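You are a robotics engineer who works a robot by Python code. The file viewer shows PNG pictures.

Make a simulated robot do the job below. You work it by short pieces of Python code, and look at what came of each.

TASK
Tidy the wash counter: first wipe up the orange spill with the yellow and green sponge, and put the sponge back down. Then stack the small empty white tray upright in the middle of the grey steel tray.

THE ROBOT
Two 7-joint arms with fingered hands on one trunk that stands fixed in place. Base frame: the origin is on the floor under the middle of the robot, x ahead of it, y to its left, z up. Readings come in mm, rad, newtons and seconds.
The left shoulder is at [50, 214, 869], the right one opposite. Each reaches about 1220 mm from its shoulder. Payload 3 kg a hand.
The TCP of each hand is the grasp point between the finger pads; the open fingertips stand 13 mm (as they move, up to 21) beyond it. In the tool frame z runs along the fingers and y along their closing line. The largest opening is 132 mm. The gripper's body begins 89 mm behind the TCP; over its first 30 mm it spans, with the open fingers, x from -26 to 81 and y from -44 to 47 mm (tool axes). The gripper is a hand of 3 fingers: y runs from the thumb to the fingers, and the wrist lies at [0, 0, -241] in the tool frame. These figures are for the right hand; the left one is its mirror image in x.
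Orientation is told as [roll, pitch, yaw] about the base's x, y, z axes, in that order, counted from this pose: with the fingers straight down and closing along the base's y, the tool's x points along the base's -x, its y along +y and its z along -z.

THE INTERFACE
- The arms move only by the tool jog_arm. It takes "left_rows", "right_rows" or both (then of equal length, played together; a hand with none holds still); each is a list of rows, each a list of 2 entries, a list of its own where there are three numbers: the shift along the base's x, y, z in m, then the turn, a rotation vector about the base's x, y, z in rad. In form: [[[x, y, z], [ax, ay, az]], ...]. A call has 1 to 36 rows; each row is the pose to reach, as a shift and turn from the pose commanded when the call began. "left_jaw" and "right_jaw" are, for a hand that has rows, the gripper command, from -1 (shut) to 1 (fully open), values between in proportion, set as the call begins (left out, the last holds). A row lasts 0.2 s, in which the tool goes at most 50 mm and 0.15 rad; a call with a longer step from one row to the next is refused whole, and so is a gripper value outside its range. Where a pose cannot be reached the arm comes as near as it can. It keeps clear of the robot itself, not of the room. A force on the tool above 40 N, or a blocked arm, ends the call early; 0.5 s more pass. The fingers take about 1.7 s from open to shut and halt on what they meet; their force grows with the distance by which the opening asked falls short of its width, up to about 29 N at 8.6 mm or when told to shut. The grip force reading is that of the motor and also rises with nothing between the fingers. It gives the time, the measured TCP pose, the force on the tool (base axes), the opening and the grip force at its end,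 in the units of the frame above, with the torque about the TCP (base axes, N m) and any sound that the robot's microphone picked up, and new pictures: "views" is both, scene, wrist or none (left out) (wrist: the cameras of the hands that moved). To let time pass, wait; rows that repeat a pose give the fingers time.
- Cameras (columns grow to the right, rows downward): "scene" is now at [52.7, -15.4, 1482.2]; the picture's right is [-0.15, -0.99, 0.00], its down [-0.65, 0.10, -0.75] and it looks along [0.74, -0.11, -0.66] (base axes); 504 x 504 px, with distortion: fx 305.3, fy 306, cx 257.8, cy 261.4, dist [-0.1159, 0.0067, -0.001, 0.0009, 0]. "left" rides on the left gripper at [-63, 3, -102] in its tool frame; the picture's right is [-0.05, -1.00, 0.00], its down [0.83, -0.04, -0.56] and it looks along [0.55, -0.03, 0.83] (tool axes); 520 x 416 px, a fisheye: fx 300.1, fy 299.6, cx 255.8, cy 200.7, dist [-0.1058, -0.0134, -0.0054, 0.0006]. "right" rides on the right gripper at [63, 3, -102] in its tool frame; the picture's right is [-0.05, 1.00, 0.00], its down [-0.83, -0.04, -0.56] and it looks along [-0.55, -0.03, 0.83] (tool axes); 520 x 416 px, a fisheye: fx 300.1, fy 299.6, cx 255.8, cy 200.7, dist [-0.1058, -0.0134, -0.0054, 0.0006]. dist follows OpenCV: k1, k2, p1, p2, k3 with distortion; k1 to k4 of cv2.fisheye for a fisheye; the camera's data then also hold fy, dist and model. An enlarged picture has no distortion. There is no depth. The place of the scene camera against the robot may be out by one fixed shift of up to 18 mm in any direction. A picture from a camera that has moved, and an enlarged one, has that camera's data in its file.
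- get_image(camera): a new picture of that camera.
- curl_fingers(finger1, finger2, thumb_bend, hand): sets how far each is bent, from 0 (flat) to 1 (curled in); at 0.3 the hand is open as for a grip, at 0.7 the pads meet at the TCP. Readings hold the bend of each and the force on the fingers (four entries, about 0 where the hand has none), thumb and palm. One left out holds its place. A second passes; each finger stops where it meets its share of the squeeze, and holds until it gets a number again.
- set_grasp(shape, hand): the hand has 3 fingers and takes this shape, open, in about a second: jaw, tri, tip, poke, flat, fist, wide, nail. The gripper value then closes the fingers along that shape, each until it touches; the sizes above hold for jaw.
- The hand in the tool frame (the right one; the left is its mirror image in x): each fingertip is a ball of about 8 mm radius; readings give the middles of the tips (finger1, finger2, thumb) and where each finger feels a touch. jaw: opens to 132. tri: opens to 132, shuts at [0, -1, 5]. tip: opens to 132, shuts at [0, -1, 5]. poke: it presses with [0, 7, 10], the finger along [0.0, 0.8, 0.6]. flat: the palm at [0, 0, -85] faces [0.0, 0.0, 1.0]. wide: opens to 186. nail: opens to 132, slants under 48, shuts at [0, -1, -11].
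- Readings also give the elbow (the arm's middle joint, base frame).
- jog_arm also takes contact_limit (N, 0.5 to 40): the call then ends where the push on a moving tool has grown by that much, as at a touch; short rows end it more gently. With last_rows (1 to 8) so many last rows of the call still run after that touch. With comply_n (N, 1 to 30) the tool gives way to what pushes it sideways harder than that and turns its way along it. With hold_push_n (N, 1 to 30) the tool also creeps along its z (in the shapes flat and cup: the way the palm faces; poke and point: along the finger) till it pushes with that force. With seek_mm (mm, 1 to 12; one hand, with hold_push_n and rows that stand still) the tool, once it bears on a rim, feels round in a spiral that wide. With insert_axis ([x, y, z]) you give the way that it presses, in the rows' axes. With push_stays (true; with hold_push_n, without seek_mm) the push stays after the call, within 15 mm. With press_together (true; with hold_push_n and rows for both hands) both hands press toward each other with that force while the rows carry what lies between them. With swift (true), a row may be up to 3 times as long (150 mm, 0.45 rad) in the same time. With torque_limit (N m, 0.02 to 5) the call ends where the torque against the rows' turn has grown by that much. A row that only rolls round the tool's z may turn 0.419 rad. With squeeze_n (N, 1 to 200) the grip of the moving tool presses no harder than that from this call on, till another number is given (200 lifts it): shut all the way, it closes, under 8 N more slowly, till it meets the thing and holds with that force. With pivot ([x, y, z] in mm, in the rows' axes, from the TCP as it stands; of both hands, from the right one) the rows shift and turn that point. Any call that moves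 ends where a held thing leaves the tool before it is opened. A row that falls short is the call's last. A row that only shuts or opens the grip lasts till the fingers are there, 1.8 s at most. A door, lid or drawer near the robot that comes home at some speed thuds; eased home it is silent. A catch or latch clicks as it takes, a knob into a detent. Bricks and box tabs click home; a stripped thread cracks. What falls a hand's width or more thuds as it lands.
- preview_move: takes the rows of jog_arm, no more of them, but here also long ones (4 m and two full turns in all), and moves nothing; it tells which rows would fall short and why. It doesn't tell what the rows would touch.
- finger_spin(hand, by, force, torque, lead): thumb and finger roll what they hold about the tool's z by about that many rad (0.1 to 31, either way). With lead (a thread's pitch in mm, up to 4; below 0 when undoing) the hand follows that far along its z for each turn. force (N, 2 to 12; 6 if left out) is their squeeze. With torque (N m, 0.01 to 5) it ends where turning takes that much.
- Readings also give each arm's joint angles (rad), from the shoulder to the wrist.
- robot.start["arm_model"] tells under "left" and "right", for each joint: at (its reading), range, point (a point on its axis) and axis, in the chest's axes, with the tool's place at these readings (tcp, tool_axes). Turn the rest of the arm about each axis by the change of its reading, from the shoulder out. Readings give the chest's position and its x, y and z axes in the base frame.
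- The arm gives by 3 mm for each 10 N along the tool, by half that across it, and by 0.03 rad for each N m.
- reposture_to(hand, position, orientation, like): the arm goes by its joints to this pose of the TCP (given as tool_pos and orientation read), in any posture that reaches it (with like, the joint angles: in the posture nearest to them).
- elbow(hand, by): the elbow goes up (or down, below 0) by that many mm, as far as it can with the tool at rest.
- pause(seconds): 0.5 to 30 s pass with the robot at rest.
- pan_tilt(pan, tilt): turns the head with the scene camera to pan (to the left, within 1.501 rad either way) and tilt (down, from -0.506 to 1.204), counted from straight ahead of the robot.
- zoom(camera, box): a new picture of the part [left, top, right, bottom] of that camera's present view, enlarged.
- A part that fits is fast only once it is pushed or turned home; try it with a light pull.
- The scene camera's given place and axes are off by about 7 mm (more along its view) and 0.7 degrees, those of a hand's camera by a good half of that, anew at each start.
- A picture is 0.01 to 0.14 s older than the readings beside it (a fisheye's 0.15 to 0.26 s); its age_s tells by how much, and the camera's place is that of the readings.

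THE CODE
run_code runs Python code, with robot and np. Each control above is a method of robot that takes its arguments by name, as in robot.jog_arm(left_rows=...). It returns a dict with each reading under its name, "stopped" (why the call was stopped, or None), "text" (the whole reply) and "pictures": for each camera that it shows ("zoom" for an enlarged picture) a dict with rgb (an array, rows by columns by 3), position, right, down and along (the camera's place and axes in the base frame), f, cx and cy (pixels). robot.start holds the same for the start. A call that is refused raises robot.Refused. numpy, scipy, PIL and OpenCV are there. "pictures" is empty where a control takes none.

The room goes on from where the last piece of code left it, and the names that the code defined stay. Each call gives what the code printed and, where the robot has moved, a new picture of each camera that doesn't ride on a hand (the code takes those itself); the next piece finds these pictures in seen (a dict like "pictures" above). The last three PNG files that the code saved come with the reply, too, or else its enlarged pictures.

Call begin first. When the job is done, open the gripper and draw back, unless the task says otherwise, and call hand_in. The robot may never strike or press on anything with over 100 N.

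Request:
begin()

```text
The code runs in /workdir/runs/start0.
t: 0.0
left_tool_pos: [512.8, 148.2, 1164.9]
left_orientation: [0.002, -0.001, -0.067]
left_ft_force: [0.3, -0.2, 0.2]
left_torque: [-0.02, -0.01, -0.01]
left_opening: 132.0
left_grasp_force: 0.1
left_shape: jaw
left_bend: [0.3, 0.3, 0.3]
left_finger forces: [0.0, 0.1, 0.1, 0.0, 0.0, 0.0]
left_fingertips: [[-12.1, 74.7, 5.6], [12.3, 73.8, 5.1], [-0.2, -74.4, 4.0]]
left_joint angles: [-0.138, 0.065, 0.0, 0.307, 0.002, 0.572, 1.642]
left_elbow: [265.2, 184.3, 1481.3]
right_tool_pos: [455.4, -279.0, 1180.1]
right_orientation: [0.001, 0.001, -0.068]
right_ft_force: [0.6, -0.4, -0.4]
right_torque: [-0.01, 0.03, 0.0]
right_opening: 131.8
right_grasp_force: 0.0
right_shape: jaw
right_bend: [0.3, 0.3, 0.3]
right_finger forces: [0.0, 0.0, 0.1, 0.0, 0.0, 0.1]
right_fingertips: [[11.7, 74.2, 4.7], [-11.8, 74.2, 5.6], [0.4, -74.4, 4.7]]
right_joint angles: [0.099, 0.016, 0.037, 0.34, -0.073, 0.578, -1.618]
right_elbow: [208.1, -250.4, 1497.7]
chest position: [1.7, -0.4, 953.7]
chest axes: [[1.0, 0.0, 0.0], [0.0, 1.0, 0.0], [0.0, 0.0, 1.0]]
head pan, tilt: [-0.148, 0.719]
at 0 s; pictures: scene
```

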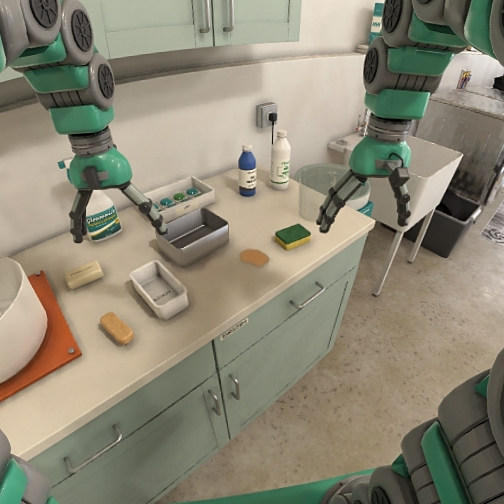

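```python
import json
print(robot.start.keys())
for k,v in robot.start['pictures']['scene'].items():
    if k!='rgb': print(k,v)
print(robot.start['arm_model'])
from PIL import Image
r=robot.zoom(camera='scene',box=[110,170,340,340])
print(r['text'])
z1=r['pictures']['zoom']
print({k:v for k,v in z1.items() if k!='rgb'}, z1['rgb'].shape)
Image.fromarray(z1['rgb']).save('z1.png')
for c in ['left','right']:
    r=robot.get_image(camera=c)
    p=r['pictures'][c]
    print({k:v for k,v in p.items() if k!='rgb'})
    Image.fromarray(p['rgb']).save(c+'.png')
```

```text
dict_keys(['stopped', 'text', 't', 'left_tool_pos', 'left_orientation', 'left_ft_force', 'left_torque', 'left_opening', 'left_grasp_force', 'left_shape', 'left_bend', 'left_finger forces', 'left_fingertips', 'left_joint angles', 'left_elbow', 'right_tool_pos', 'right_orientation', 'right_ft_force', 'right_torque', 'right_opening', 'right_grasp_force', 'right_shape', 'right_bend', 'right_finger forces', 'right_fingertips', 'right_joint angles', 'right_elbow', 'chest position', 'chest axes', 'head pan, tilt', 'pictures', 'arm_model'])
position [  52.7  -15.4 1482.2]
right [-0.1485 -0.9889  0.    ]
down [-0.652   0.0979 -0.7519]
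along [ 0.7435 -0.1116 -0.6593]
f 305.3
cx 257.8
cy 261.4
fy 306.0
dist [-0.1159  0.0067 -0.001   0.0009  0.    ]
model radial
age_s 0.014
{'left': {'at': [-0.13753, 0.0637, -0.00052, 0.30805, 0.00087, 0.57282, 1.64148], 'range': [[-2.46091, 2.46091], [-0.41888, 0.64577], [-0.62832, 0.62832], [-0.29671, 0.64577], [-2.86234, 2.86234], [-0.68068, 0.68068], [-3.00197, 3.00197]], 'point': [[50.0, 213.8, -85.0], [64.3, 211.8, 150.8], [92.8, 207.8, 299.5], [264.6, 183.8, 526.1], [338.8, 173.5, 537.2], [512.0, 149.4, 451.9], [511.9, 149.4, 391.9]], 'axis': [[0.0, 0.0, 1.0], [0.4115, 2.9716, 0.0], [-1.945, 0.2693, 0.3802], [0.5494, 3.9621, 0.0035], [-0.9798, 0.136, -0.1469], [0.4124, 2.9715, 0.0], [0.0003, 0.0, 1.0]], 'slides': [False, False, False, False, False, False, False], 'tcp': [511.9, 149.4, 210.5], 'tool_axes': [[-0.9977, 0.0671, 0.0003], [0.0671, 0.9977, 0.0], [-0.0003, 0.0, -1.0]]}, 'right': {'at': [0.09983, 0.01518, 0.03613, 0.34121, -0.07313, 0.57701, -1.61827], 'range': [[-2.46091, 2.46091], [-0.41888, 0.64577], [-0.62832, 0.62832], [-0.29671, 0.64577], [-2.86234, 2.86234], [-0.68068, 0.68068], [-3.00197, 3.00197]], 'point': [[50.0, -213.7, -85.0], [53.4, -214.1, 151.5], [60.0, -217.5, 302.8], [206.3, -250.0, 541.0], [280.6, -258.5, 553.1], [454.7, -278.6, 469.3], [454.7, -278.6, 409.3]], 'axis': [[0.0, 0.0, -1.0], [0.2988, 2.9851, 0.0], [1.988, -0.199, -0.0912], [0.4104, 3.9684, 0.2886], [0.9807, -0.113, 0.1594], [0.3434, 2.9803, 0.0], [-0.0002, 0.0, -1.0]], 'slides': [False, False, False, False, False, False, False], 'tcp': [454.7, -278.6, 228.0], 'tool_axes': [[-0.9977, 0.0672, 0.0002], [0.0672, 0.9977, 0.0], [-0.0002, 0.0, -1.0]]}}
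2.12 times; it has an f, cx and cy of its own
{'position': array([  52.7,  -15.4, 1482.2]), 'right': array([-0.1485, -0.9889,  0.    ]), 'down': array([-0.652 ,  0.0979, -0.7519]), 'along': array([ 0.7435, -0.1116, -0.6593]), 'f': 647.5, 'cx': 326.5, 'cy': 266.0, 'age_s': 0.014} (504, 504, 3)
{'position': array([ 573.7,  147.5, 1266.2]), 'right': array([-1.430e-02, -9.999e-01,  3.000e-04]), 'down': array([-0.8319,  0.012 ,  0.5548]), 'along': array([-0.5547,  0.0078, -0.832 ]), 'f': 300.1, 'cx': 255.8, 'cy': 200.7, 'fy': 299.6, 'dist': array([-0.1058, -0.0134, -0.0054,  0.0006]), 'model': 'fisheye', 'age_s': 0.247}
{'position': array([ 391.3, -270.7, 1282.5]), 'right': array([ 1.186e-01,  9.929e-01, -1.000e-04]), 'down': array([ 0.8265, -0.0987,  0.5542]), 'along': array([ 0.5503, -0.0658, -0.8323]), 'f': 300.1, 'cx': 255.8, 'cy': 200.7, 'fy': 299.6, 'dist': array([-0.1058, -0.0134, -0.0054,  0.0006]), 'model': 'fisheye', 'age_s': 0.24}
at 0 s; pictures: z1.png, left.png, right.png
```

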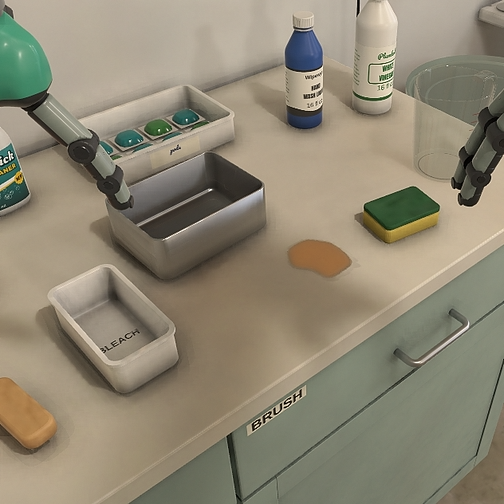

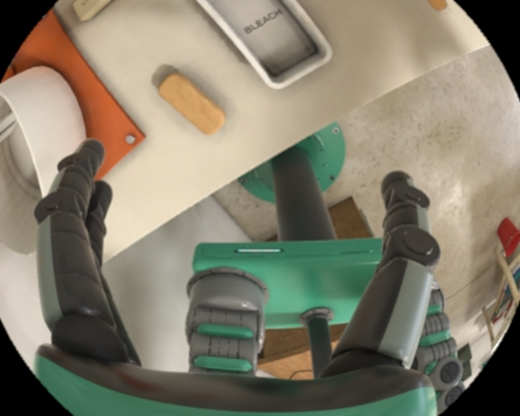

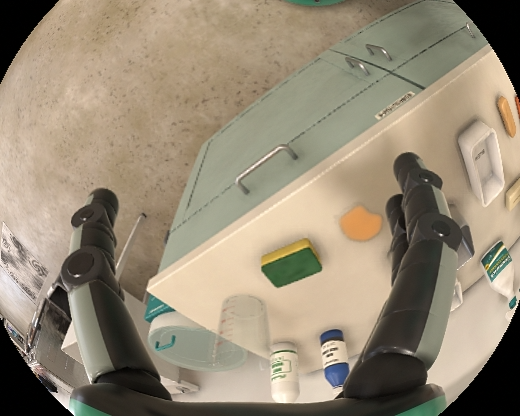

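```python
import cv2
from scipy.spatial.transform import Rotation as R
def ray(p,u,v):
    f=p['f']; fy=p.get('fy',f)
    K=np.array([[f,0,p['cx']],[0,fy,p['cy']],[0,0,1.]])
    pt=np.array([[[u,v]]],float)
    m=p.get('model')
    if m=='fisheye':
        x,y=cv2.fisheye.undistortPoints(pt,K,np.array(p['dist'],float))[0,0]
    elif m=='radial':
        x,y=cv2.undistortPointsIter(pt,K,np.array(p['dist'],float),None,None,(3,100,1e-9))[0,0]
    else:
        x,y=(u-p['cx'])/f,(v-p['cy'])/fy
    d=x*np.array(p['right'])+y*np.array(p['down'])+np.array(p['along'])
    return np.array(p['position'],float), d/np.linalg.norm(d)
def onz(p,u,v,z):
    o,d=ray(p,u,v); return o+d*(z-o[2])/d[2]
def tri(*obs):
    A=np.zeros((3,3));b=np.zeros(3);rs=[]
    for p,u,v in obs:
        o,d=ray(p,u,v);M=np.eye(3)-np.outer(d,d);A+=M;b+=M@o;rs.append((o,M))
    X=np.linalg.solve(A,b)
    return X,[round(float(np.linalg.norm(M@(X-o))),1) for o,M in rs]
def proj(p,X):
    X=np.atleast_2d(np.array(X,float))-np.array(p['position'])
    C=np.stack([X@np.array(p['right']),X@np.array(p['down']),X@np.array(p['along'])],1)
    f=p['f']; fy=p.get('fy',f)
    K=np.array([[f,0,p['cx']],[0,fy,p['cy']],[0,0,1.]])
    m=p.get('model')
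    if m=='fisheye':
        return cv2.fisheye.projectPoints(C[None],np.zeros(3),np.zeros(3),K,np.array(p['dist'],float))[0][0]
    D=np.array(p['dist'],float) if m=='radial' else np.zeros(5)
    return cv2.projectPoints(C,np.zeros(3),np.zeros(3),K,D)[0][:,0]
def save(p,n,s=1):
    im=Image.fromarray(p['rgb'])
    if s!=1: im=im.resize((int(im.width*s),int(im.height*s)),Image.LANCZOS)
    im.save(n)
def zm(c,box,n=None,s=1):
    p=robot.zoom(camera=c,box=box)['pictures']['zoom']
    if n: save(p,n,s)
    return p
np.set_printoptions(precision=1,suppress=True)
R0=robot.get_image(camera='right')['pictures']['right']
L0=robot.get_image(camera='left')['pictures']['left']
S0=robot.start['pictures']['scene']
print('spill',tri((R0,361,223),(z1,319,257)))
print('sponge top',tri((R0,292,267),(z1,402,206)))
print('brush',tri((L0,191,101),(S0,116,327),(R0,506,116)))
print('corner',tri((R0,147,288),(S0,375,221)))
za=zm('scene',[225,205,325,285],'a.png',1.5)
zb=zm('right',[245,180,395,310],'b.png',1.5)
zc=zm('scene',[120,195,245,325],'c.png',1.5)
```

```text
spill (array([ 741.4, -112.7,  877.9]), [9.7, 9.7])
sponge top (array([ 808.9, -247.9,  903.8]), [10.0, 10.0])
brush (array([494.5, 230.3, 920.3]), [6.7, 16.5, 13.3])
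corner (array([ 841. , -549.2,  907.5]), [10.3, 10.3])
at 0 s; pictures: a.png, b.png, c.png
```

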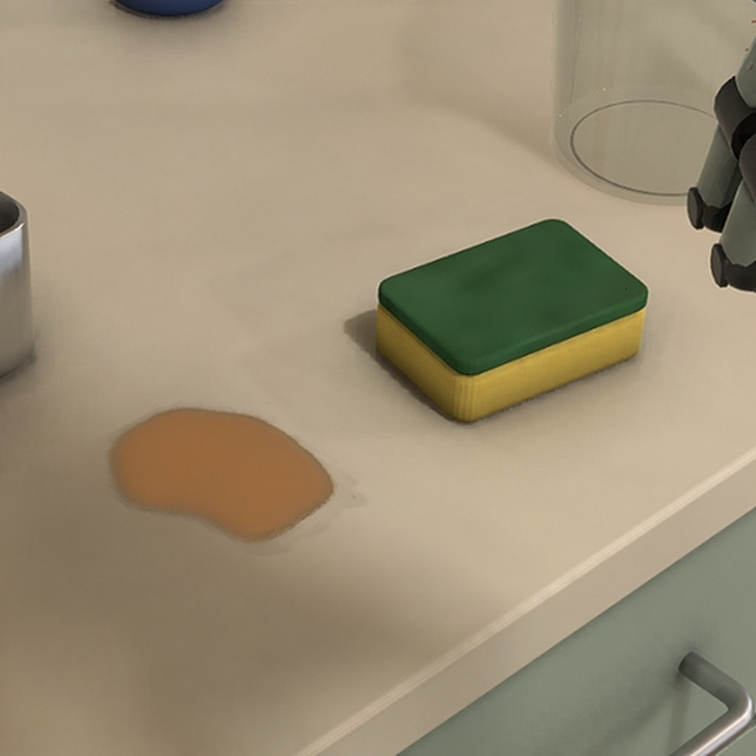

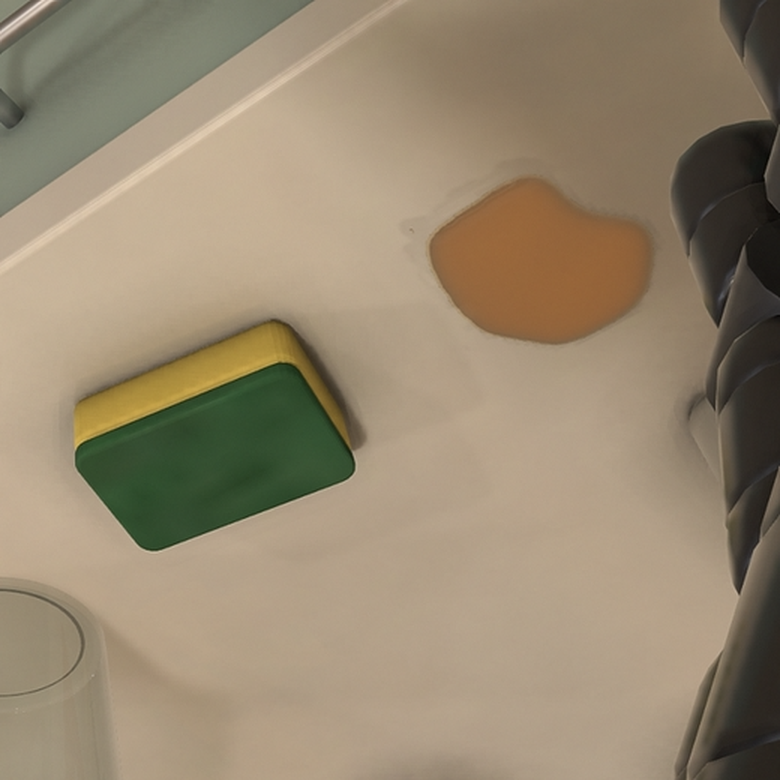

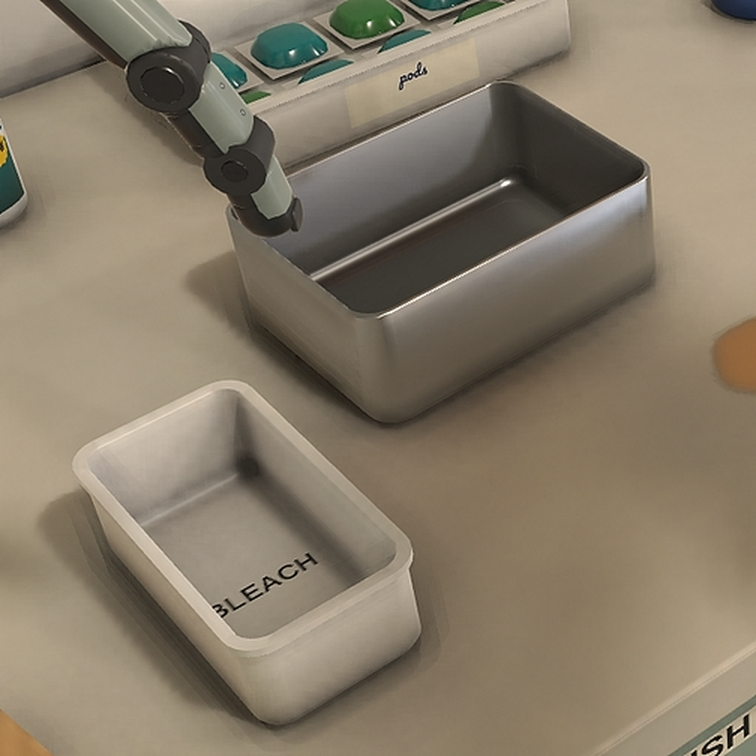

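```python
for n,(u,v) in dict(edge1=(375,221),edge2=(215,333),edge3=(15,453),wall1=(230,172),wall2=(30,247),spill=(254,257),sponge=(293,239),beaker=(316,213),blue=(247,192),vin=(280,186),spray=(103,234)).items():
    print(n,onz(S0,u,v,890))
print('white rim', [onz(zc,u/1.5,v/1.5,940) for u,v in [(66,465),(232,372),(422,550),(240,665)]])
print('steel rim', [onz(zc,u/1.5,v/1.5,960) for u,v in [(222,205),(505,75),(660,168),(370,325)]])
print('sponge', [onz(za,u/1.5,v/1.5,915) for u,v in [(372,288),(555,214),(655,292),(465,368)]])
print('R sponge', [onz(zb,u/1.5,v/1.5,915) for u,v in [(360,475),(146,556),(70,455),(290,362)]])
r=robot.pan_tilt(pan=0.1,tilt=0.2)
S1=r['pictures']['scene']; save(S1,'a.png',1.5)
r=robot.pan_tilt(pan=-0.05,tilt=0.72)
```

```text
edge1 [ 872.7 -557.9  890. ]
edge2 [484.6  21.1 890. ]
edge3 [246.3 419.7 890. ]
wall1 [1338.6  -82.3  890. ]
wall2 [906.3 633.5 890. ]
spill [ 741.9 -107.4  890. ]
sponge [ 811.5 -243.8  890. ]
beaker [ 951.2 -363.1  890. ]
blue [1142.2 -135.2  890. ]
vin [1173.1 -276.3  890. ]
spray [937.8 384.4 890. ]
white rim [array([660.7, 236.9, 940. ]), array([715.7, 169.1, 940. ]), array([583.3,  76.2, 940. ]), array([529.9, 147.3, 940. ])]
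steel rim [array([828.9, 181.2, 960. ]), array([937.6,  33.4, 960. ]), array([829.2, -47.5, 960. ]), array([716.8, 100.6, 960. ])]
sponge [array([ 819.3, -183.5,  915. ]), array([ 861.5, -273.2,  915. ]), array([ 798.9, -300.3,  915. ]), array([ 760.1, -210.2,  915. ])]
R sponge [array([ 803.7, -194.2,  915. ]), array([ 842.7, -283.7,  915. ]), array([ 778.5, -309. ,  915. ]), array([ 738.9, -221.1,  915. ])]
at 3 s; pictures: scene, a.png
```

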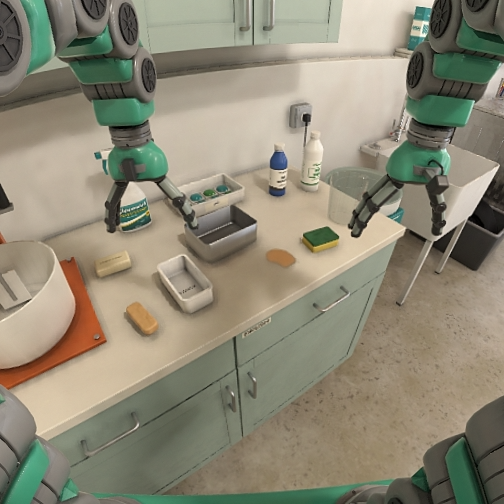

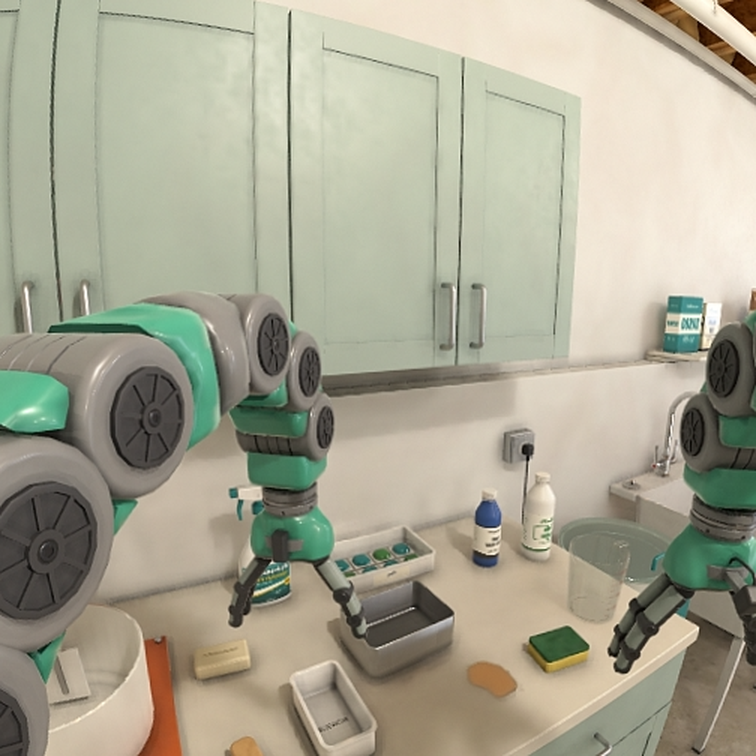

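```python
np.set_printoptions(precision=2,suppress=True)
last=dict(robot.start)
def upd(r):
    for k,v in r.items():
        if k not in('pictures','text'): last[k]=v
    return r
def show(r,h):
    print('t',r.get('t'),'stopped',r['stopped'],'|',{k[len(h)+1:]:np.round(v,3).tolist() for k,v in r.items() if k.startswith(h) and k[len(h)+1:] in('tool_pos','orientation','ft_force','torque','opening','grasp_force','finger forces','elbow','joint angles')})
    extra=[k for k in r if not k.startswith(('left','right','chest','head')) and k not in('t','stopped','text','pictures')]
    for k in extra: print('   ',k,r[k])
def mkrows(h,pos=None,rpy=None,step=30,astep=0.12):
    p0=np.array(last[h+'_tool_pos'],float); R0_=R.from_euler('xyz',last[h+'_orientation'])
    dp=np.zeros(3) if pos is None else np.array(pos,float)-p0
    rv=np.zeros(3) if rpy is None else (R.from_euler('xyz',rpy)*R0_.inv()).as_rotvec()
    n=int(max(1,np.ceil(np.linalg.norm(dp)/step),np.ceil(np.linalg.norm(rv)/astep)))
    return [[(dp*i/n/1000).tolist(),(rv*i/n).tolist()] for i in range(1,n+1)]
def move(h,pos=None,rpy=None,step=30,astep=0.12,jaw=None,quiet=False,**kw):
    rows=mkrows(h,pos,rpy,step,astep)
    a={h+'_rows':rows}
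    if jaw is not None: a[h+'_jaw']=jaw
    r=upd(robot.jog_arm(**a,**kw))
    if not quiet: show(r,h)
    return r
def prev(h,pos=None,rpy=None,step=30,astep=0.12):
    r=robot.preview_move(**{h+'_rows':mkrows(h,pos,rpy,step,astep)}); print(r['text']); return r
def cam(h,n=None,s=1.5):
    robot.pause(seconds=0.5)
    p=robot.get_image(camera=h)['pictures'][h]
    if n: save(p,n,s)
    return p
prev('right',[660,-230,1100],[0,0,-0.068])
r=move('right',[660,-230,1100],[0,0,-0.068])
print(r['text'])
R1=cam('right','a.png')
```

```text
every row is in reach
right fingertips at the last pose, as now bent (base frame): [[652.0, -155.0, 1097.0], [676.0, -157.0, 1097.0], [654.0, -304.0, 1098.0]]
t 4.8 stopped None | {'tool_pos': [662.9, -230.2, 1101.2], 'orientation': [0.001, 0.003, -0.068], 'ft_force': [1.0, -0.1, -0.4], 'torque': [-0.05, -0.01, 0.0], 'opening': 131.8, 'grasp_force': 0.0, 'finger forces': [0.0, 0.0, 0.1, 0.0, 0.0, 0.0], 'joint angles': [0.012, 0.202, 0.009, 0.192, -0.016, 0.59, -1.529], 'elbow': [412.6, -223.6, 1405.9]}
t: 4.8
left_tool_pos: [512.7, 148.2, 1164.8]
left_orientation: [0.002, -0.001, -0.067]
left_ft_force: [0.0, 0.0, -1.1]
left_torque: [0.01, -0.01, 0.01]
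left_opening: 132.0
left_grasp_force: 0.0
left_shape: jaw
left_bend: [0.3, 0.3, 0.3]
left_finger forces: [0.0, 0.1, 0.0, 0.1, 0.1, 0.0]
left_fingertips: [[-12.1, 74.7, 5.6], [12.3, 73.8, 5.1], [-0.2, -74.4, 4.0]]
left_joint angles: [-0.138, 0.063, 0.0, 0.309, 0.0, 0.572, 1.642]
left_elbow: [265.2, 184.3, 1481.3]
right_tool_pos: [662.9, -230.2, 1101.2]
right_orientation: [0.001, 0.003, -0.068]
right_ft_force: [1.0, -0.1, -0.4]
right_torque: [-0.05, -0.01, 0.0]
right_opening: 131.8
right_grasp_force: 0.0
right_shape: jaw
right_bend: [0.3, 0.3, 0.3]
right_finger forces: [0.0, 0.0, 0.1, 0.0, 0.0, 0.0]
right_fingertips: [[11.7, 74.2, 4.7], [-11.8, 74.2, 5.6], [0.4, -74.4, 4.7]]
right_joint angles: [0.012, 0.202, 0.009, 0.192, -0.016, 0.59, -1.529]
right_elbow: [412.6, -223.6, 1405.9]
right joints allow a turn about the tool's z of: [4.538, -1.396]
chest position: [1.7, -0.4, 953.7]
chest axes: [[1.0, 0.0, 0.0], [0.0, 1.0, 0.0], [0.0, 0.0, 1.0]]
head pan, tilt: [-0.051, 0.723]
at 5 s; pictures: scene, a.png
```

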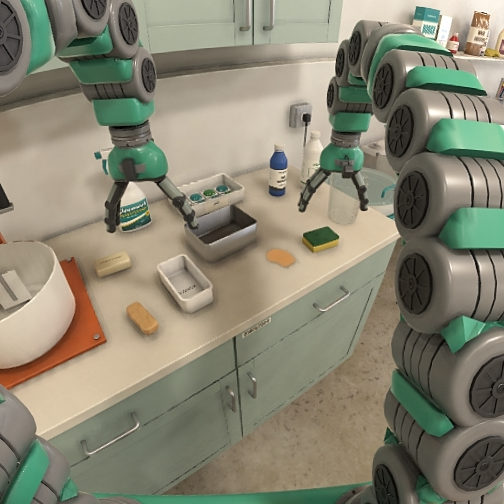

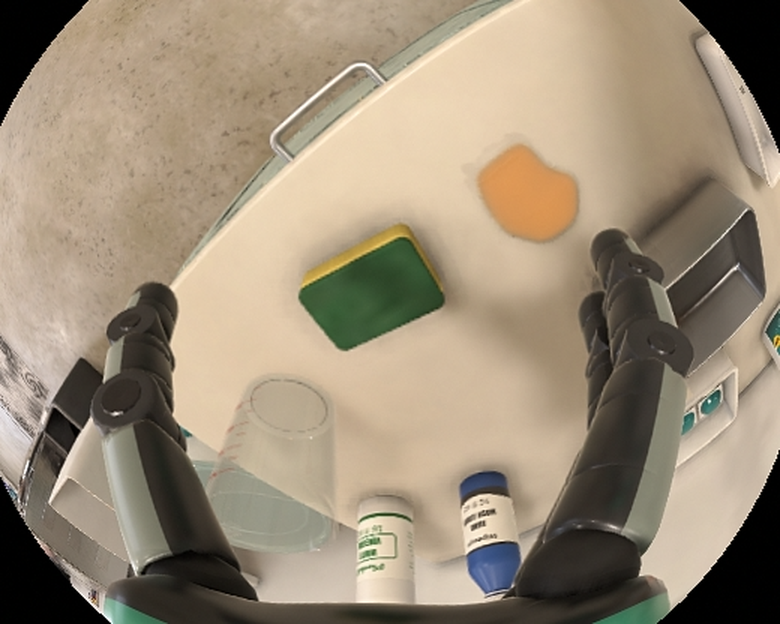

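```python
r=move('right',[785,-240,1070],[0,0,np.radians(-68)])
R2=cam('right','a.png')
def seg(p,kind):
    hsv=cv2.cvtColor(p['rgb'],cv2.COLOR_RGB2HSV).astype(int)
    H,S,V=hsv[...,0],hsv[...,1],hsv[...,2]
    if kind=='orange': m=(H>7)&(H<19)&(S>115)&(V>100)
    if kind=='green': m=(H>45)&(H<80)&(S>70)&(V>25)
    return m.astype(np.uint8)
def blob(p,kind,u,v):
    m=seg(p,kind); m=cv2.morphologyEx(m,cv2.MORPH_OPEN,np.ones((3,3),np.uint8))
    n,l,st,ce=cv2.connectedComponentsWithStats(m)
    i=1+np.argmin([np.hypot(*(ce[j]-[u,v]))+(1000 if st[j,4]<30 else 0) for j in range(1,n)])
    c=max(cv2.findContours((l==i).astype(np.uint8),cv2.RETR_EXTERNAL,cv2.CHAIN_APPROX_NONE)[0],key=len)[:,0]
    return c
def poly(p,c,z): return np.array([onz(p,u,v,z)[:2] for u,v in c],np.float32)
def cen(P):
    M=cv2.moments(P); return np.array([M['m10'],M['m01']])/M['m00'],M['m00']
for z in (880,890,900,910):
    print(z,[cen(poly(p,blob(p,'orange',*proj(p,[730,-115,890])[0]),z)) for p in (R0,R1,R2)])
for z in (910,920,930,940):
    print(z,[np.round(np.hstack(cv2.minAreaRect(poly(p,blob(p,'green',*proj(p,[785,-250,920])[0]),z))),1).tolist() for p in (R0,R1,R2)])
```

```text
t 7.3 stopped None | {'tool_pos': [754.9, -237.1, 1077.2], 'orientation': [-0.004, -0.001, -0.939], 'ft_force': [0.2, -0.1, -0.8], 'torque': [0.01, 0.04, -0.01], 'opening': 131.8, 'grasp_force': 0.0, 'finger forces': [0.0, 0.0, 0.0, 0.0, 0.0, 0.0], 'joint angles': [-0.012, 0.333, 0.026, 0.017, -0.035, 0.691, -0.679], 'elbow': [509.0, -225.6, 1321.9]}
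880 [(array([ 731.78, -118.8 ]), 4473.844015105395), (array([ 727.25, -120.53]), 4703.848185716895), (array([ 724.26, -147.28]), 1411.7482615835033)]
890 [(array([ 723.32, -122.58]), 4254.302714534104), (array([ 723.3 , -123.69]), 4416.834128309274), (array([ 724.09, -148.51]), 1318.7433772555087)]
900 [(array([ 714.86, -126.35]), 4040.2845214025583), (array([ 719.34, -126.85]), 4138.854694453534), (array([ 723.93, -149.74]), 1228.9070101836696)]
910 [(array([ 706.4 , -130.12]), 3831.789350503823), (array([ 715.39, -130.01]), 3869.909487996949), (array([ 723.76, -150.97]), 1142.239419040503)]
910 [[793.0, -253.3, 66.9, 96.6, 22.5], [789.6, -256.0, 67.8, 98.8, 22.9], [776.7, -264.2, 68.1, 100.4, 23.3]]
920 [[782.2, -253.8, 65.1, 94.0, 22.5], [783.1, -254.9, 65.5, 95.4, 22.9], [774.6, -261.2, 65.6, 96.6, 23.3]]
930 [[771.4, -254.2, 63.4, 91.4, 22.5], [776.6, -253.7, 63.2, 92.1, 22.9], [772.4, -258.3, 63.1, 92.9, 23.3]]
940 [[760.6, -254.7, 61.6, 88.8, 22.5], [770.1, -252.6, 60.8, 88.7, 22.9], [770.3, -255.3, 60.5, 89.2, 23.3]]
at 8 s; pictures: scene, a.png
```

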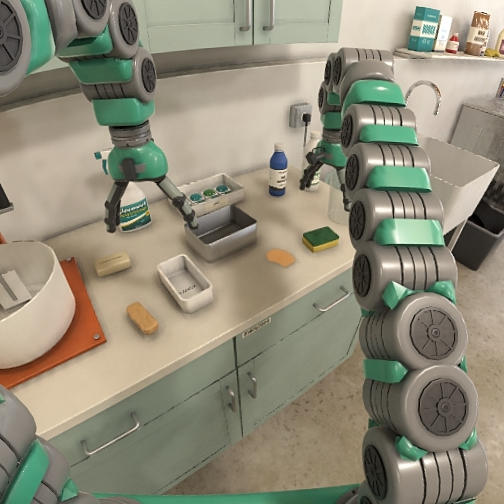

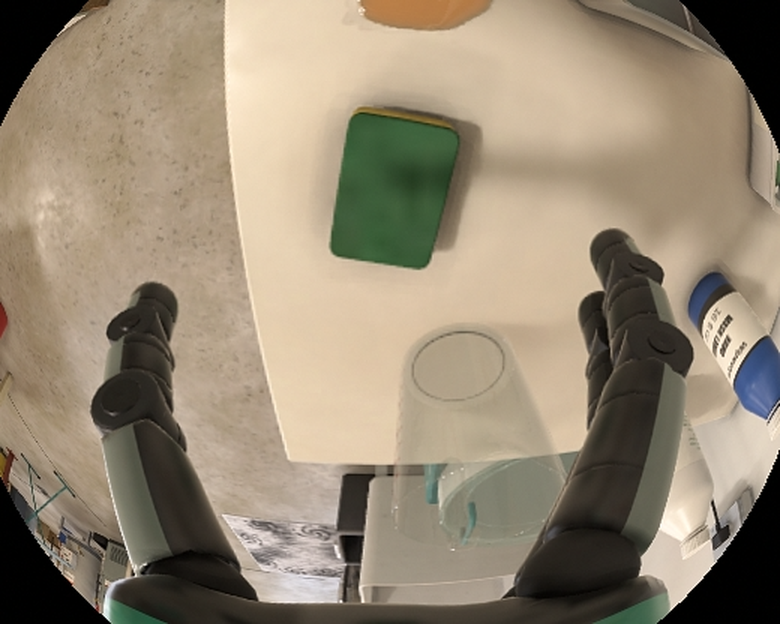

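```python
print(r['text'][:600])
print([l for l in r['text'].split('\n') if not l.startswith(('left_','right_'))])
for pos in ([775,-256,1030],[775,-256,1000],[775,-256,960],[775,-256,915]):
    print(pos); prev('right',pos,[0,0,np.radians(-67)])
```

```text
t: 7.3
left_tool_pos: [512.8, 148.2, 1164.8]
left_orientation: [0.0, -0.001, -0.067]
left_ft_force: [0.2, -1.5, -0.8]
left_torque: [0.0, 0.03, 0.01]
left_opening: 132.0
left_grasp_force: 0.2
left_shape: jaw
left_bend: [0.3, 0.3, 0.3]
left_finger forces: [0.0, 0.0, 0.1, 0.0, 0.0, 0.1]
left_fingertips: [[-12.1, 74.7, 5.6], [12.3, 73.8, 5.1], [-0.2, -74.4, 4.0]]
left_joint angles: [-0.138, 0.063, 0.0, 0.309, 0.002, 0.572, 1.642]
left_elbow: [265.2, 184.3, 1481.3]
right_tool_pos: [754.9, -237.1, 1077.2]
right_orientation: [-0.004, -0.001, -0.939]
right_ft_force: [0.2, -0.1, -0.8]
right_torque: [0.
['t: 7.3', 'right hand out of reach, approached as far as the arm can: row 8 (row 8: joint 6 at its end (1 is at the shoulder); short by 3.0 mm and 0.035 rad)', "right joints allow a turn about the tool's z of: [3.665, -2.269]", 'chest position: [1.8, -0.4, 953.7]', 'chest axes: [[1.0, 0.0, -0.0001], [0.0, 1.0, 0.0], [0.0001, 0.0, 1.0]]', 'head pan, tilt: [-0.051, 0.723]']
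[775, -256, 1030]
every row is in reach
right fingertips at the last pose, as now bent (base frame): [[837.0, -216.0, 1025.0], [846.0, -238.0, 1025.0], [705.0, -286.0, 1026.0]]
[775, -256, 1000]
every row is in reach
right fingertips at the last pose, as now bent (base frame): [[837.0, -216.0, 995.0], [846.0, -238.0, 995.0], [705.0, -286.0, 996.0]]
[775, -256, 960]
every row is in reach
right fingertips at the last pose, as now bent (base frame): [[837.0, -216.0, 955.0], [846.0, -238.0, 955.0], [705.0, -286.0, 956.0]]
[775, -256, 915]
every row is in reach
right fingertips at the last pose, as now bent (base frame): [[837.0, -216.0, 910.0], [846.0, -238.0, 910.0], [705.0, -286.0, 911.0]]
at 8 s; pictures: scene
```

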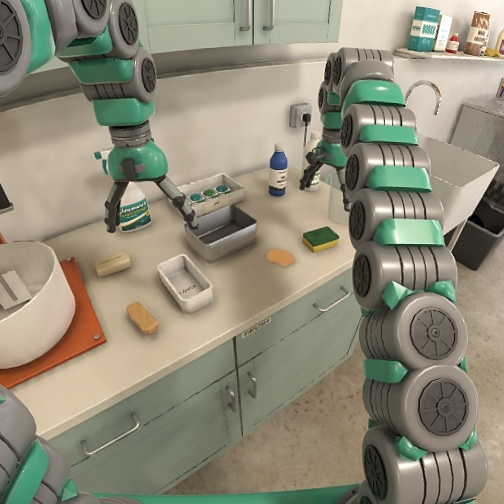

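```python
r=move('right',[775,-256,1000],[0,0,np.radians(-67)],step=20)
R3=cam('right','a.png')
for z in (915,920,925,930):
    print(z,[np.round(np.hstack(cv2.minAreaRect(poly(p,blob(p,'green',*proj(p,[785,-250,920])[0]),z))),1).tolist() for p in (R0,R1,R2,R3)])
```

```text
t 9.2 stopped None | {'tool_pos': [773.3, -257.5, 1000.9], 'orientation': [0.001, -0.004, -1.164], 'ft_force': [0.0, 0.3, -0.4], 'torque': [-0.02, -0.03, 0.02], 'opening': 131.8, 'grasp_force': 0.1, 'finger forces': [0.1, 0.0, 0.1, 0.0, 0.0, 0.0], 'joint angles': [-0.028, 0.337, 0.052, 0.075, -0.059, 0.609, -0.485], 'elbow': [520.9, -238.1, 1292.2]}
915 [[787.6, -253.5, 66.0, 95.3, 22.5], [786.4, -255.5, 66.6, 97.1, 22.9], [775.6, -262.7, 66.9, 98.5, 23.3], [773.2, -263.5, 68.8, 100.8, 23.0]]
920 [[782.2, -253.8, 65.1, 94.0, 22.5], [783.1, -254.9, 65.5, 95.4, 22.9], [774.6, -261.2, 65.6, 96.6, 23.3], [772.6, -261.7, 66.9, 98.1, 23.0]]
925 [[776.8, -254.0, 64.3, 92.7, 22.5], [779.9, -254.3, 64.3, 93.8, 22.9], [773.5, -259.8, 64.3, 94.8, 23.3], [772.0, -260.0, 65.1, 95.4, 23.0]]
930 [[771.4, -254.2, 63.4, 91.4, 22.5], [776.6, -253.7, 63.2, 92.1, 22.9], [772.4, -258.3, 63.1, 92.9, 23.3], [771.4, -258.2, 63.3, 92.7, 23.0]]
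at 10 s; pictures: scene, a.png
```

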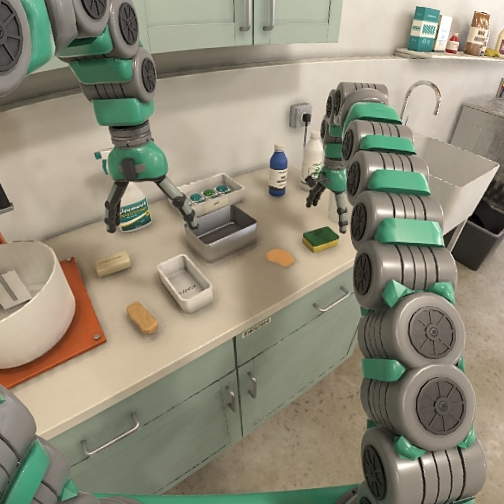

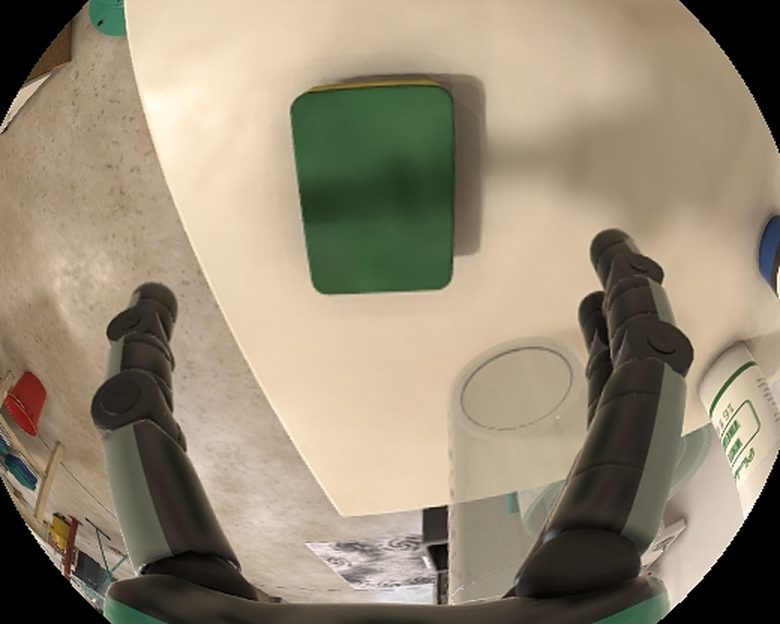

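```python
print('edge', [onz(R3,u/1.5,v/1.5,898) for u,v in [(133,100),(200,265),(342,516)]])
sp=poly(R1,blob(R1,'orange',353,130),897); print(cen(sp), np.hstack(cv2.minAreaRect(sp)))
# sponge thickness
o,d=ray(za,465/1.5,368/1.5); T=onz(za,465/1.5,366/1.5,929)
o,d=ray(za,465/1.5,421/1.5); s=np.linalg.norm((T-o)[:2])/np.linalg.norm(d[:2]); print('thick',929-(o+s*d)[2])
YS=np.radians(-67)
r=move('right',[772,-258,960],[0,0,YS],step=15,jaw=0.35)
r=upd(robot.pause(seconds=0.5)); show(r,'right'); print(r['right_fingertips'])
R4=cam('right','a.png')
print(np.round(np.hstack(cv2.minAreaRect(poly(R4,blob(R4,'green',*proj(R4,[772,-258,929])[0]),929))),1))
```

```text
edge [array([ 632.43, -252.11,  898.  ]), array([ 694.77, -338.77,  898.  ]), array([ 849.55, -575.12,  898.  ])]
(array([ 720.53, -125.9 ]), 4221.300052995328) [ 721.18 -126.99   85.58   63.71   56.05]
thick 27.69002931683383
t 10.7 stopped None | {'tool_pos': [771.8, -256.2, 957.8], 'orientation': [0.004, -0.005, -1.174], 'ft_force': [0.1, -0.2, -0.4], 'torque': [0.01, -0.01, -0.02], 'opening': 96.7, 'grasp_force': 0.0, 'finger forces': [0.1, 0.1, 0.1, 0.1, 0.0, 0.0], 'joint angles': [-0.026, 0.33, 0.056, 0.12, -0.063, 0.555, -0.471], 'elbow': [521.1, -242.2, 1286.2]}
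t 11.3 stopped None | {'tool_pos': [771.8, -256.1, 957.9], 'orientation': [0.002, -0.005, -1.171], 'ft_force': [0.2, 0.3, -0.4], 'torque': [-0.04, -0.01, -0.01], 'opening': 88.6, 'grasp_force': 0.0, 'finger forces': [0.1, 0.0, 0.1, 0.1, 0.1, 0.1], 'joint angles': [-0.026, 0.33, 0.056, 0.12, -0.063, 0.555, -0.471], 'elbow': [521.1, -242.2, 1286.2]}
[[11.8, 51.6, 5.7], [-12.0, 50.7, 5.8], [0.0, -52.6, 4.9]]
[ 771.6 -258.2   63.4   93.3   22.7]
at 12 s; pictures: scene, a.png
```

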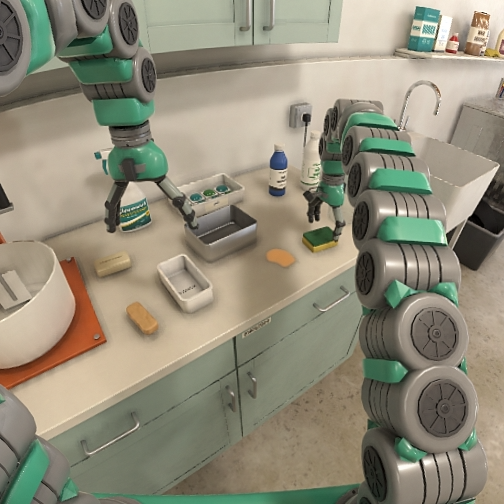

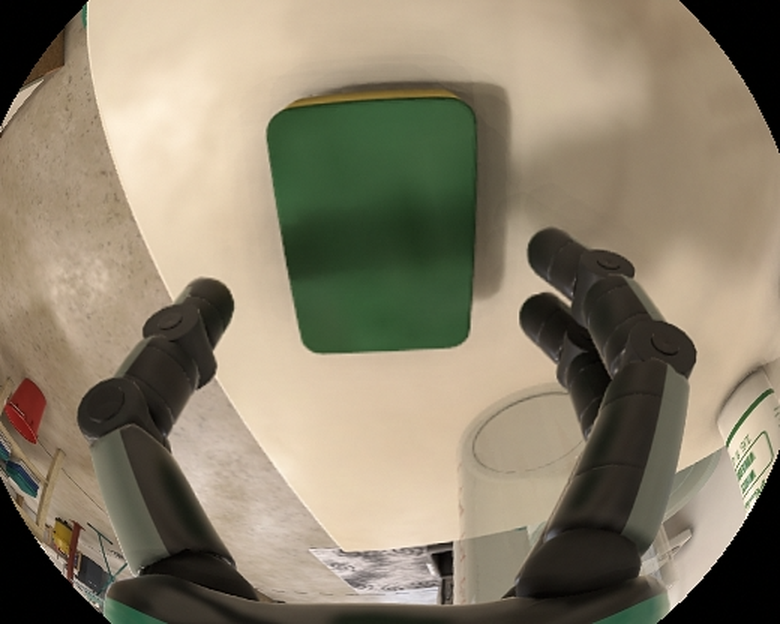

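```python
r=move('right',[772,-258,930],[0,0,YS],step=10)
r=move('right',[772,-258,905],[0,0,YS],step=2.5,contact_limit=3)
print([l for l in r['text'].split('\n') if not l.startswith(('left_','right_'))]); print(r['right_fingertips'])
R5=cam('right','a.png')
```

```text
t 12.7 stopped None | {'tool_pos': [775.0, -258.0, 929.9], 'orientation': [0.0, 0.008, -1.17], 'ft_force': [0.0, 0.1, -0.7], 'torque': [-0.02, 0.0, 0.0], 'opening': 88.3, 'grasp_force': 0.0, 'finger forces': [0.1, 0.1, 0.1, 0.1, 0.1, 0.0], 'joint angles': [-0.026, 0.337, 0.061, 0.133, -0.058, 0.534, -0.476], 'elbow': [528.3, -240.0, 1270.1]}
t 15.2 stopped stopped in row 10 (right hand): the force on the tool changed by as much as was asked; the commanded pose now lies on the row's line, as far along as the tool got | {'tool_pos': [770.6, -258.5, 914.7], 'orientation': [0.0, 0.008, -1.17], 'ft_force': [0.9, 0.1, 0.8], 'torque': [0.01, -0.04, 0.04], 'opening': 88.3, 'grasp_force': 0.0, 'finger forces': [0.0, 1.0, 0.0, 0.0, 0.1, 0.0], 'joint angles': [-0.024, 0.333, 0.061, 0.15, -0.059, 0.513, -0.475], 'elbow': [525.7, -241.4, 1265.9]}
    stopped in row 10 (right hand) the force on the tool changed by as much as was asked; the commanded pose now lies on the row's line, as far along as the tool got
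['t: 15.2', "right joints allow a turn about the tool's z of: [3.665, -2.443]", 'chest position: [1.7, -0.4, 953.7]', 'chest axes: [[1.0, 0.0, 0.0], [0.0, 1.0, 0.0], [0.0, 0.0, 1.0]]', 'head pan, tilt: [-0.051, 0.723]', "stopped in row 10 (right hand): the force on the tool changed by as much as was asked; the commanded pose now lies on the row's line, as far along as the tool got"]
[[11.1, 52.7, 6.5], [-12.0, 52.2, 7.1], [0.7, -53.2, 3.6]]
at 16 s; pictures: scene, a.png
```

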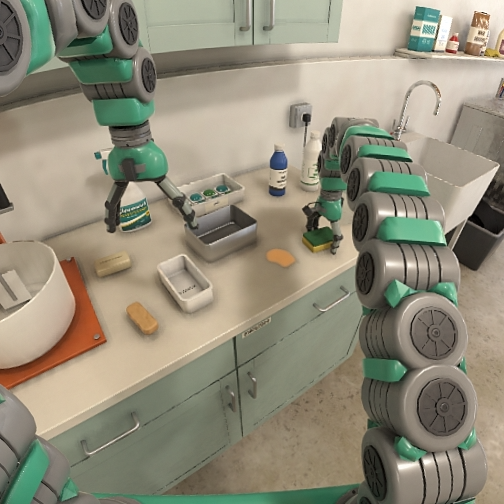

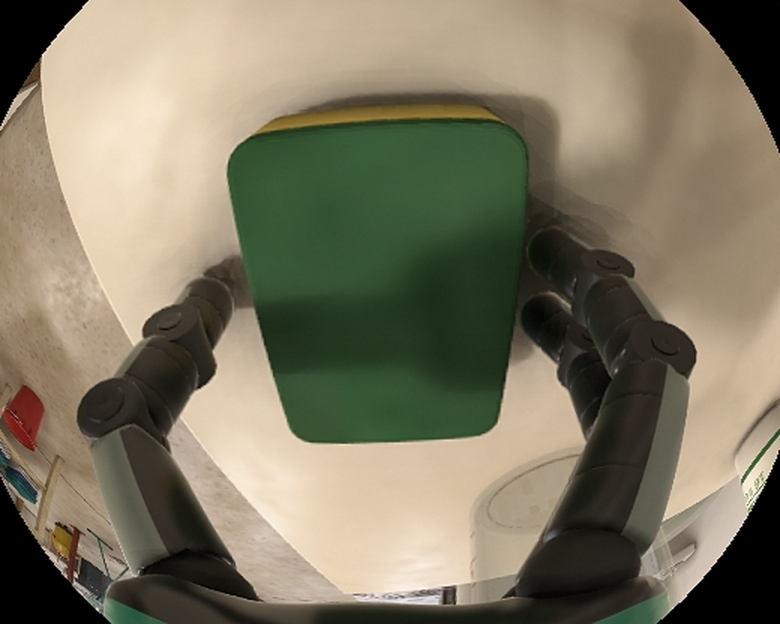

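```python
def rel(h,d,n=1,rv=(0,0,0),jaw=None,quiet=False,hold=0,**kw):
    d=np.array(d,float);rv=np.array(rv,float)
    rows=[[(d*i/n/1000).tolist(),(rv*i/n).tolist()] for i in range(1,n+1)]
    rows+= [rows[-1]]*hold
    a={h+'_rows':rows}
    if jaw is not None: a[h+'_jaw']=jaw
    r=upd(robot.jog_arm(**a,**kw))
    if not quiet: show(r,h)
    return r
r=rel('right',[0.5,0.5,6],2,hold=1)
r=rel('right',[0,0,0],1,jaw=-1,squeeze_n=18,hold=4)
print(r['right_fingertips'])
R6=cam('right','a.png')
```

```text
t 16.4 stopped None | {'tool_pos': [770.6, -258.2, 920.7], 'orientation': [-0.003, 0.001, -1.17], 'ft_force': [0.1, 1.0, 0.8], 'torque': [0.01, 0.04, -0.05], 'opening': 88.3, 'grasp_force': 0.1, 'finger forces': [0.0, 0.0, 0.0, 0.0, 0.0, 0.0], 'joint angles': [-0.024, 0.332, 0.058, 0.148, -0.065, 0.518, -0.471], 'elbow': [526.3, -238.9, 1267.4]}
t 19.1 stopped None | {'tool_pos': [770.6, -258.1, 920.7], 'orientation': [-0.003, 0.001, -1.17], 'ft_force': [0.3, 1.2, -0.1], 'torque': [0.03, 0.03, 0.01], 'opening': 51.7, 'grasp_force': 0.1, 'finger forces': [0.0, 0.1, 0.0, 0.1, 0.1, 0.1], 'joint angles': [-0.024, 0.332, 0.058, 0.147, -0.065, 0.518, -0.471], 'elbow': [526.3, -238.9, 1267.4]}
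[[11.5, 26.4, 6.5], [-11.9, 26.7, 6.1], [-0.2, -43.7, 5.2]]
at 20 s; pictures: scene, a.png
```

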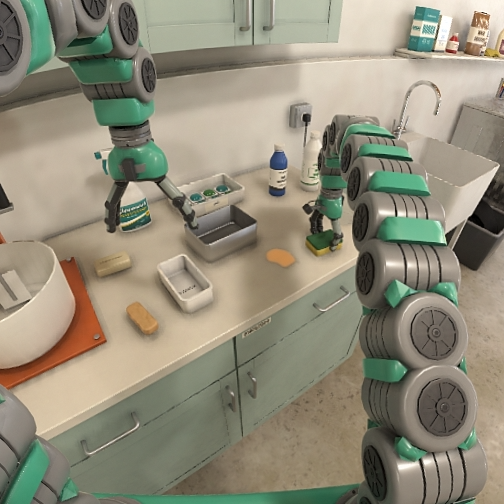

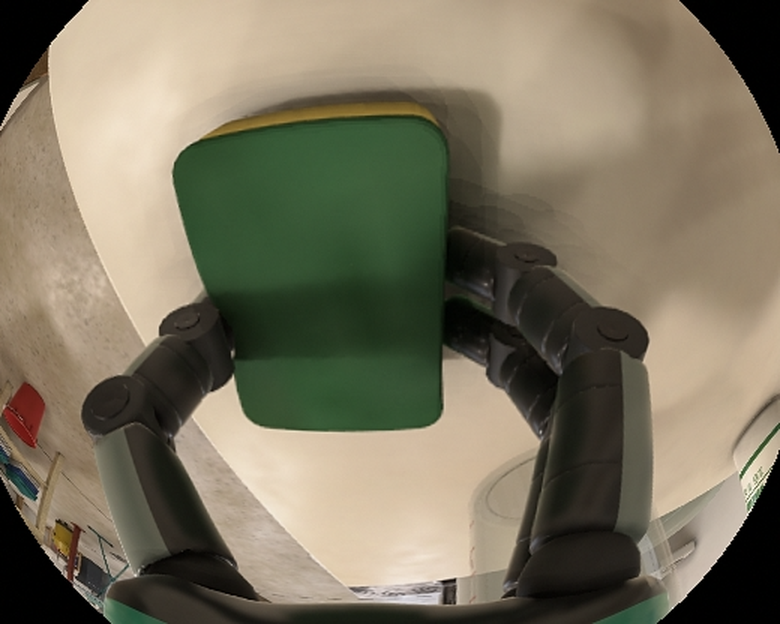

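```python
print(r['text'])
r=upd(robot.pause(seconds=1)); show(r,'right'); print(r['right_fingertips'], r['right_bend'])
z=zm('scene',[290,195,360,265],'b.png',1.5)
R6=cam('right','a.png')
```

```text
t: 19.1
left_tool_pos: [512.8, 148.3, 1164.8]
left_orientation: [0.0, 0.001, -0.066]
left_ft_force: [-1.3, 0.3, 0.4]
left_mean force: [-0.2, -0.04, -0.03]
left_torque: [-0.05, -0.04, 0.0]
left_opening: 132.0
left_grasp_force: 0.0
left_shape: jaw
left_bend: [0.3, 0.3, 0.3]
left_finger forces: [0.0, 0.0, 0.1, 0.0, 0.0, 0.0]
left_fingertips: [[-12.1, 74.7, 5.6], [12.3, 73.8, 5.1], [-0.2, -74.4, 4.0]]
left_joint angles: [-0.138, 0.065, 0.0, 0.309, 0.002, 0.572, 1.642]
left_elbow: [265.2, 184.3, 1481.3]
right_tool_pos: [770.6, -258.1, 920.7]
right_orientation: [-0.003, 0.001, -1.17]
right_ft_force: [0.3, 1.2, -0.1]
right_mean force: [0.19, 0.06, 0.1]
right_torque: [0.03, 0.03, 0.01]
right_opening: 51.7
right_grasp_force: 0.1
right_shape: jaw
right_bend: [0.59, 0.59, 0.49]
right_finger forces: [0.0, 0.1, 0.0, 0.1, 0.1, 0.1]
right_fingertips: [[11.5, 26.4, 6.5], [-11.9, 26.7, 6.1], [-0.2, -43.7, 5.2]]
right_joint angles: [-0.024, 0.332, 0.058, 0.147, -0.065, 0.518, -0.471]
right_elbow: [526.3, -238.9, 1267.4]
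right joints allow a turn about the tool's z of: [3.665, -2.443]
chest position: [1.7, -0.4, 953.7]
chest axes: [[1.0, 0.0, 0.0], [0.0, 1.0, 0.0], [0.0, 0.0, 1.0]]
head pan, tilt: [-0.051, 0.723]
t 20.6 stopped None | {'tool_pos': [770.6, -258.1, 920.8], 'orientation': [-0.003, 0.001, -1.17], 'ft_force': [1.1, 0.2, -0.7], 'torque': [0.0, 0.02, -0.01], 'opening': 38.9, 'grasp_force': 0.0, 'finger forces': [0.0, 0.0, 0.0, 0.0, 0.1, 0.1], 'joint angles': [-0.024, 0.333, 0.058, 0.147, -0.065, 0.518, -0.471], 'elbow': [526.3, -238.9, 1267.4]}
[[11.5, 11.3, 7.0], [-12.1, 12.3, 7.1], [0.4, -52.3, 4.2]] [0.67, 0.67, 0.45]
at 22 s; pictures: scene, b.png, a.png
```

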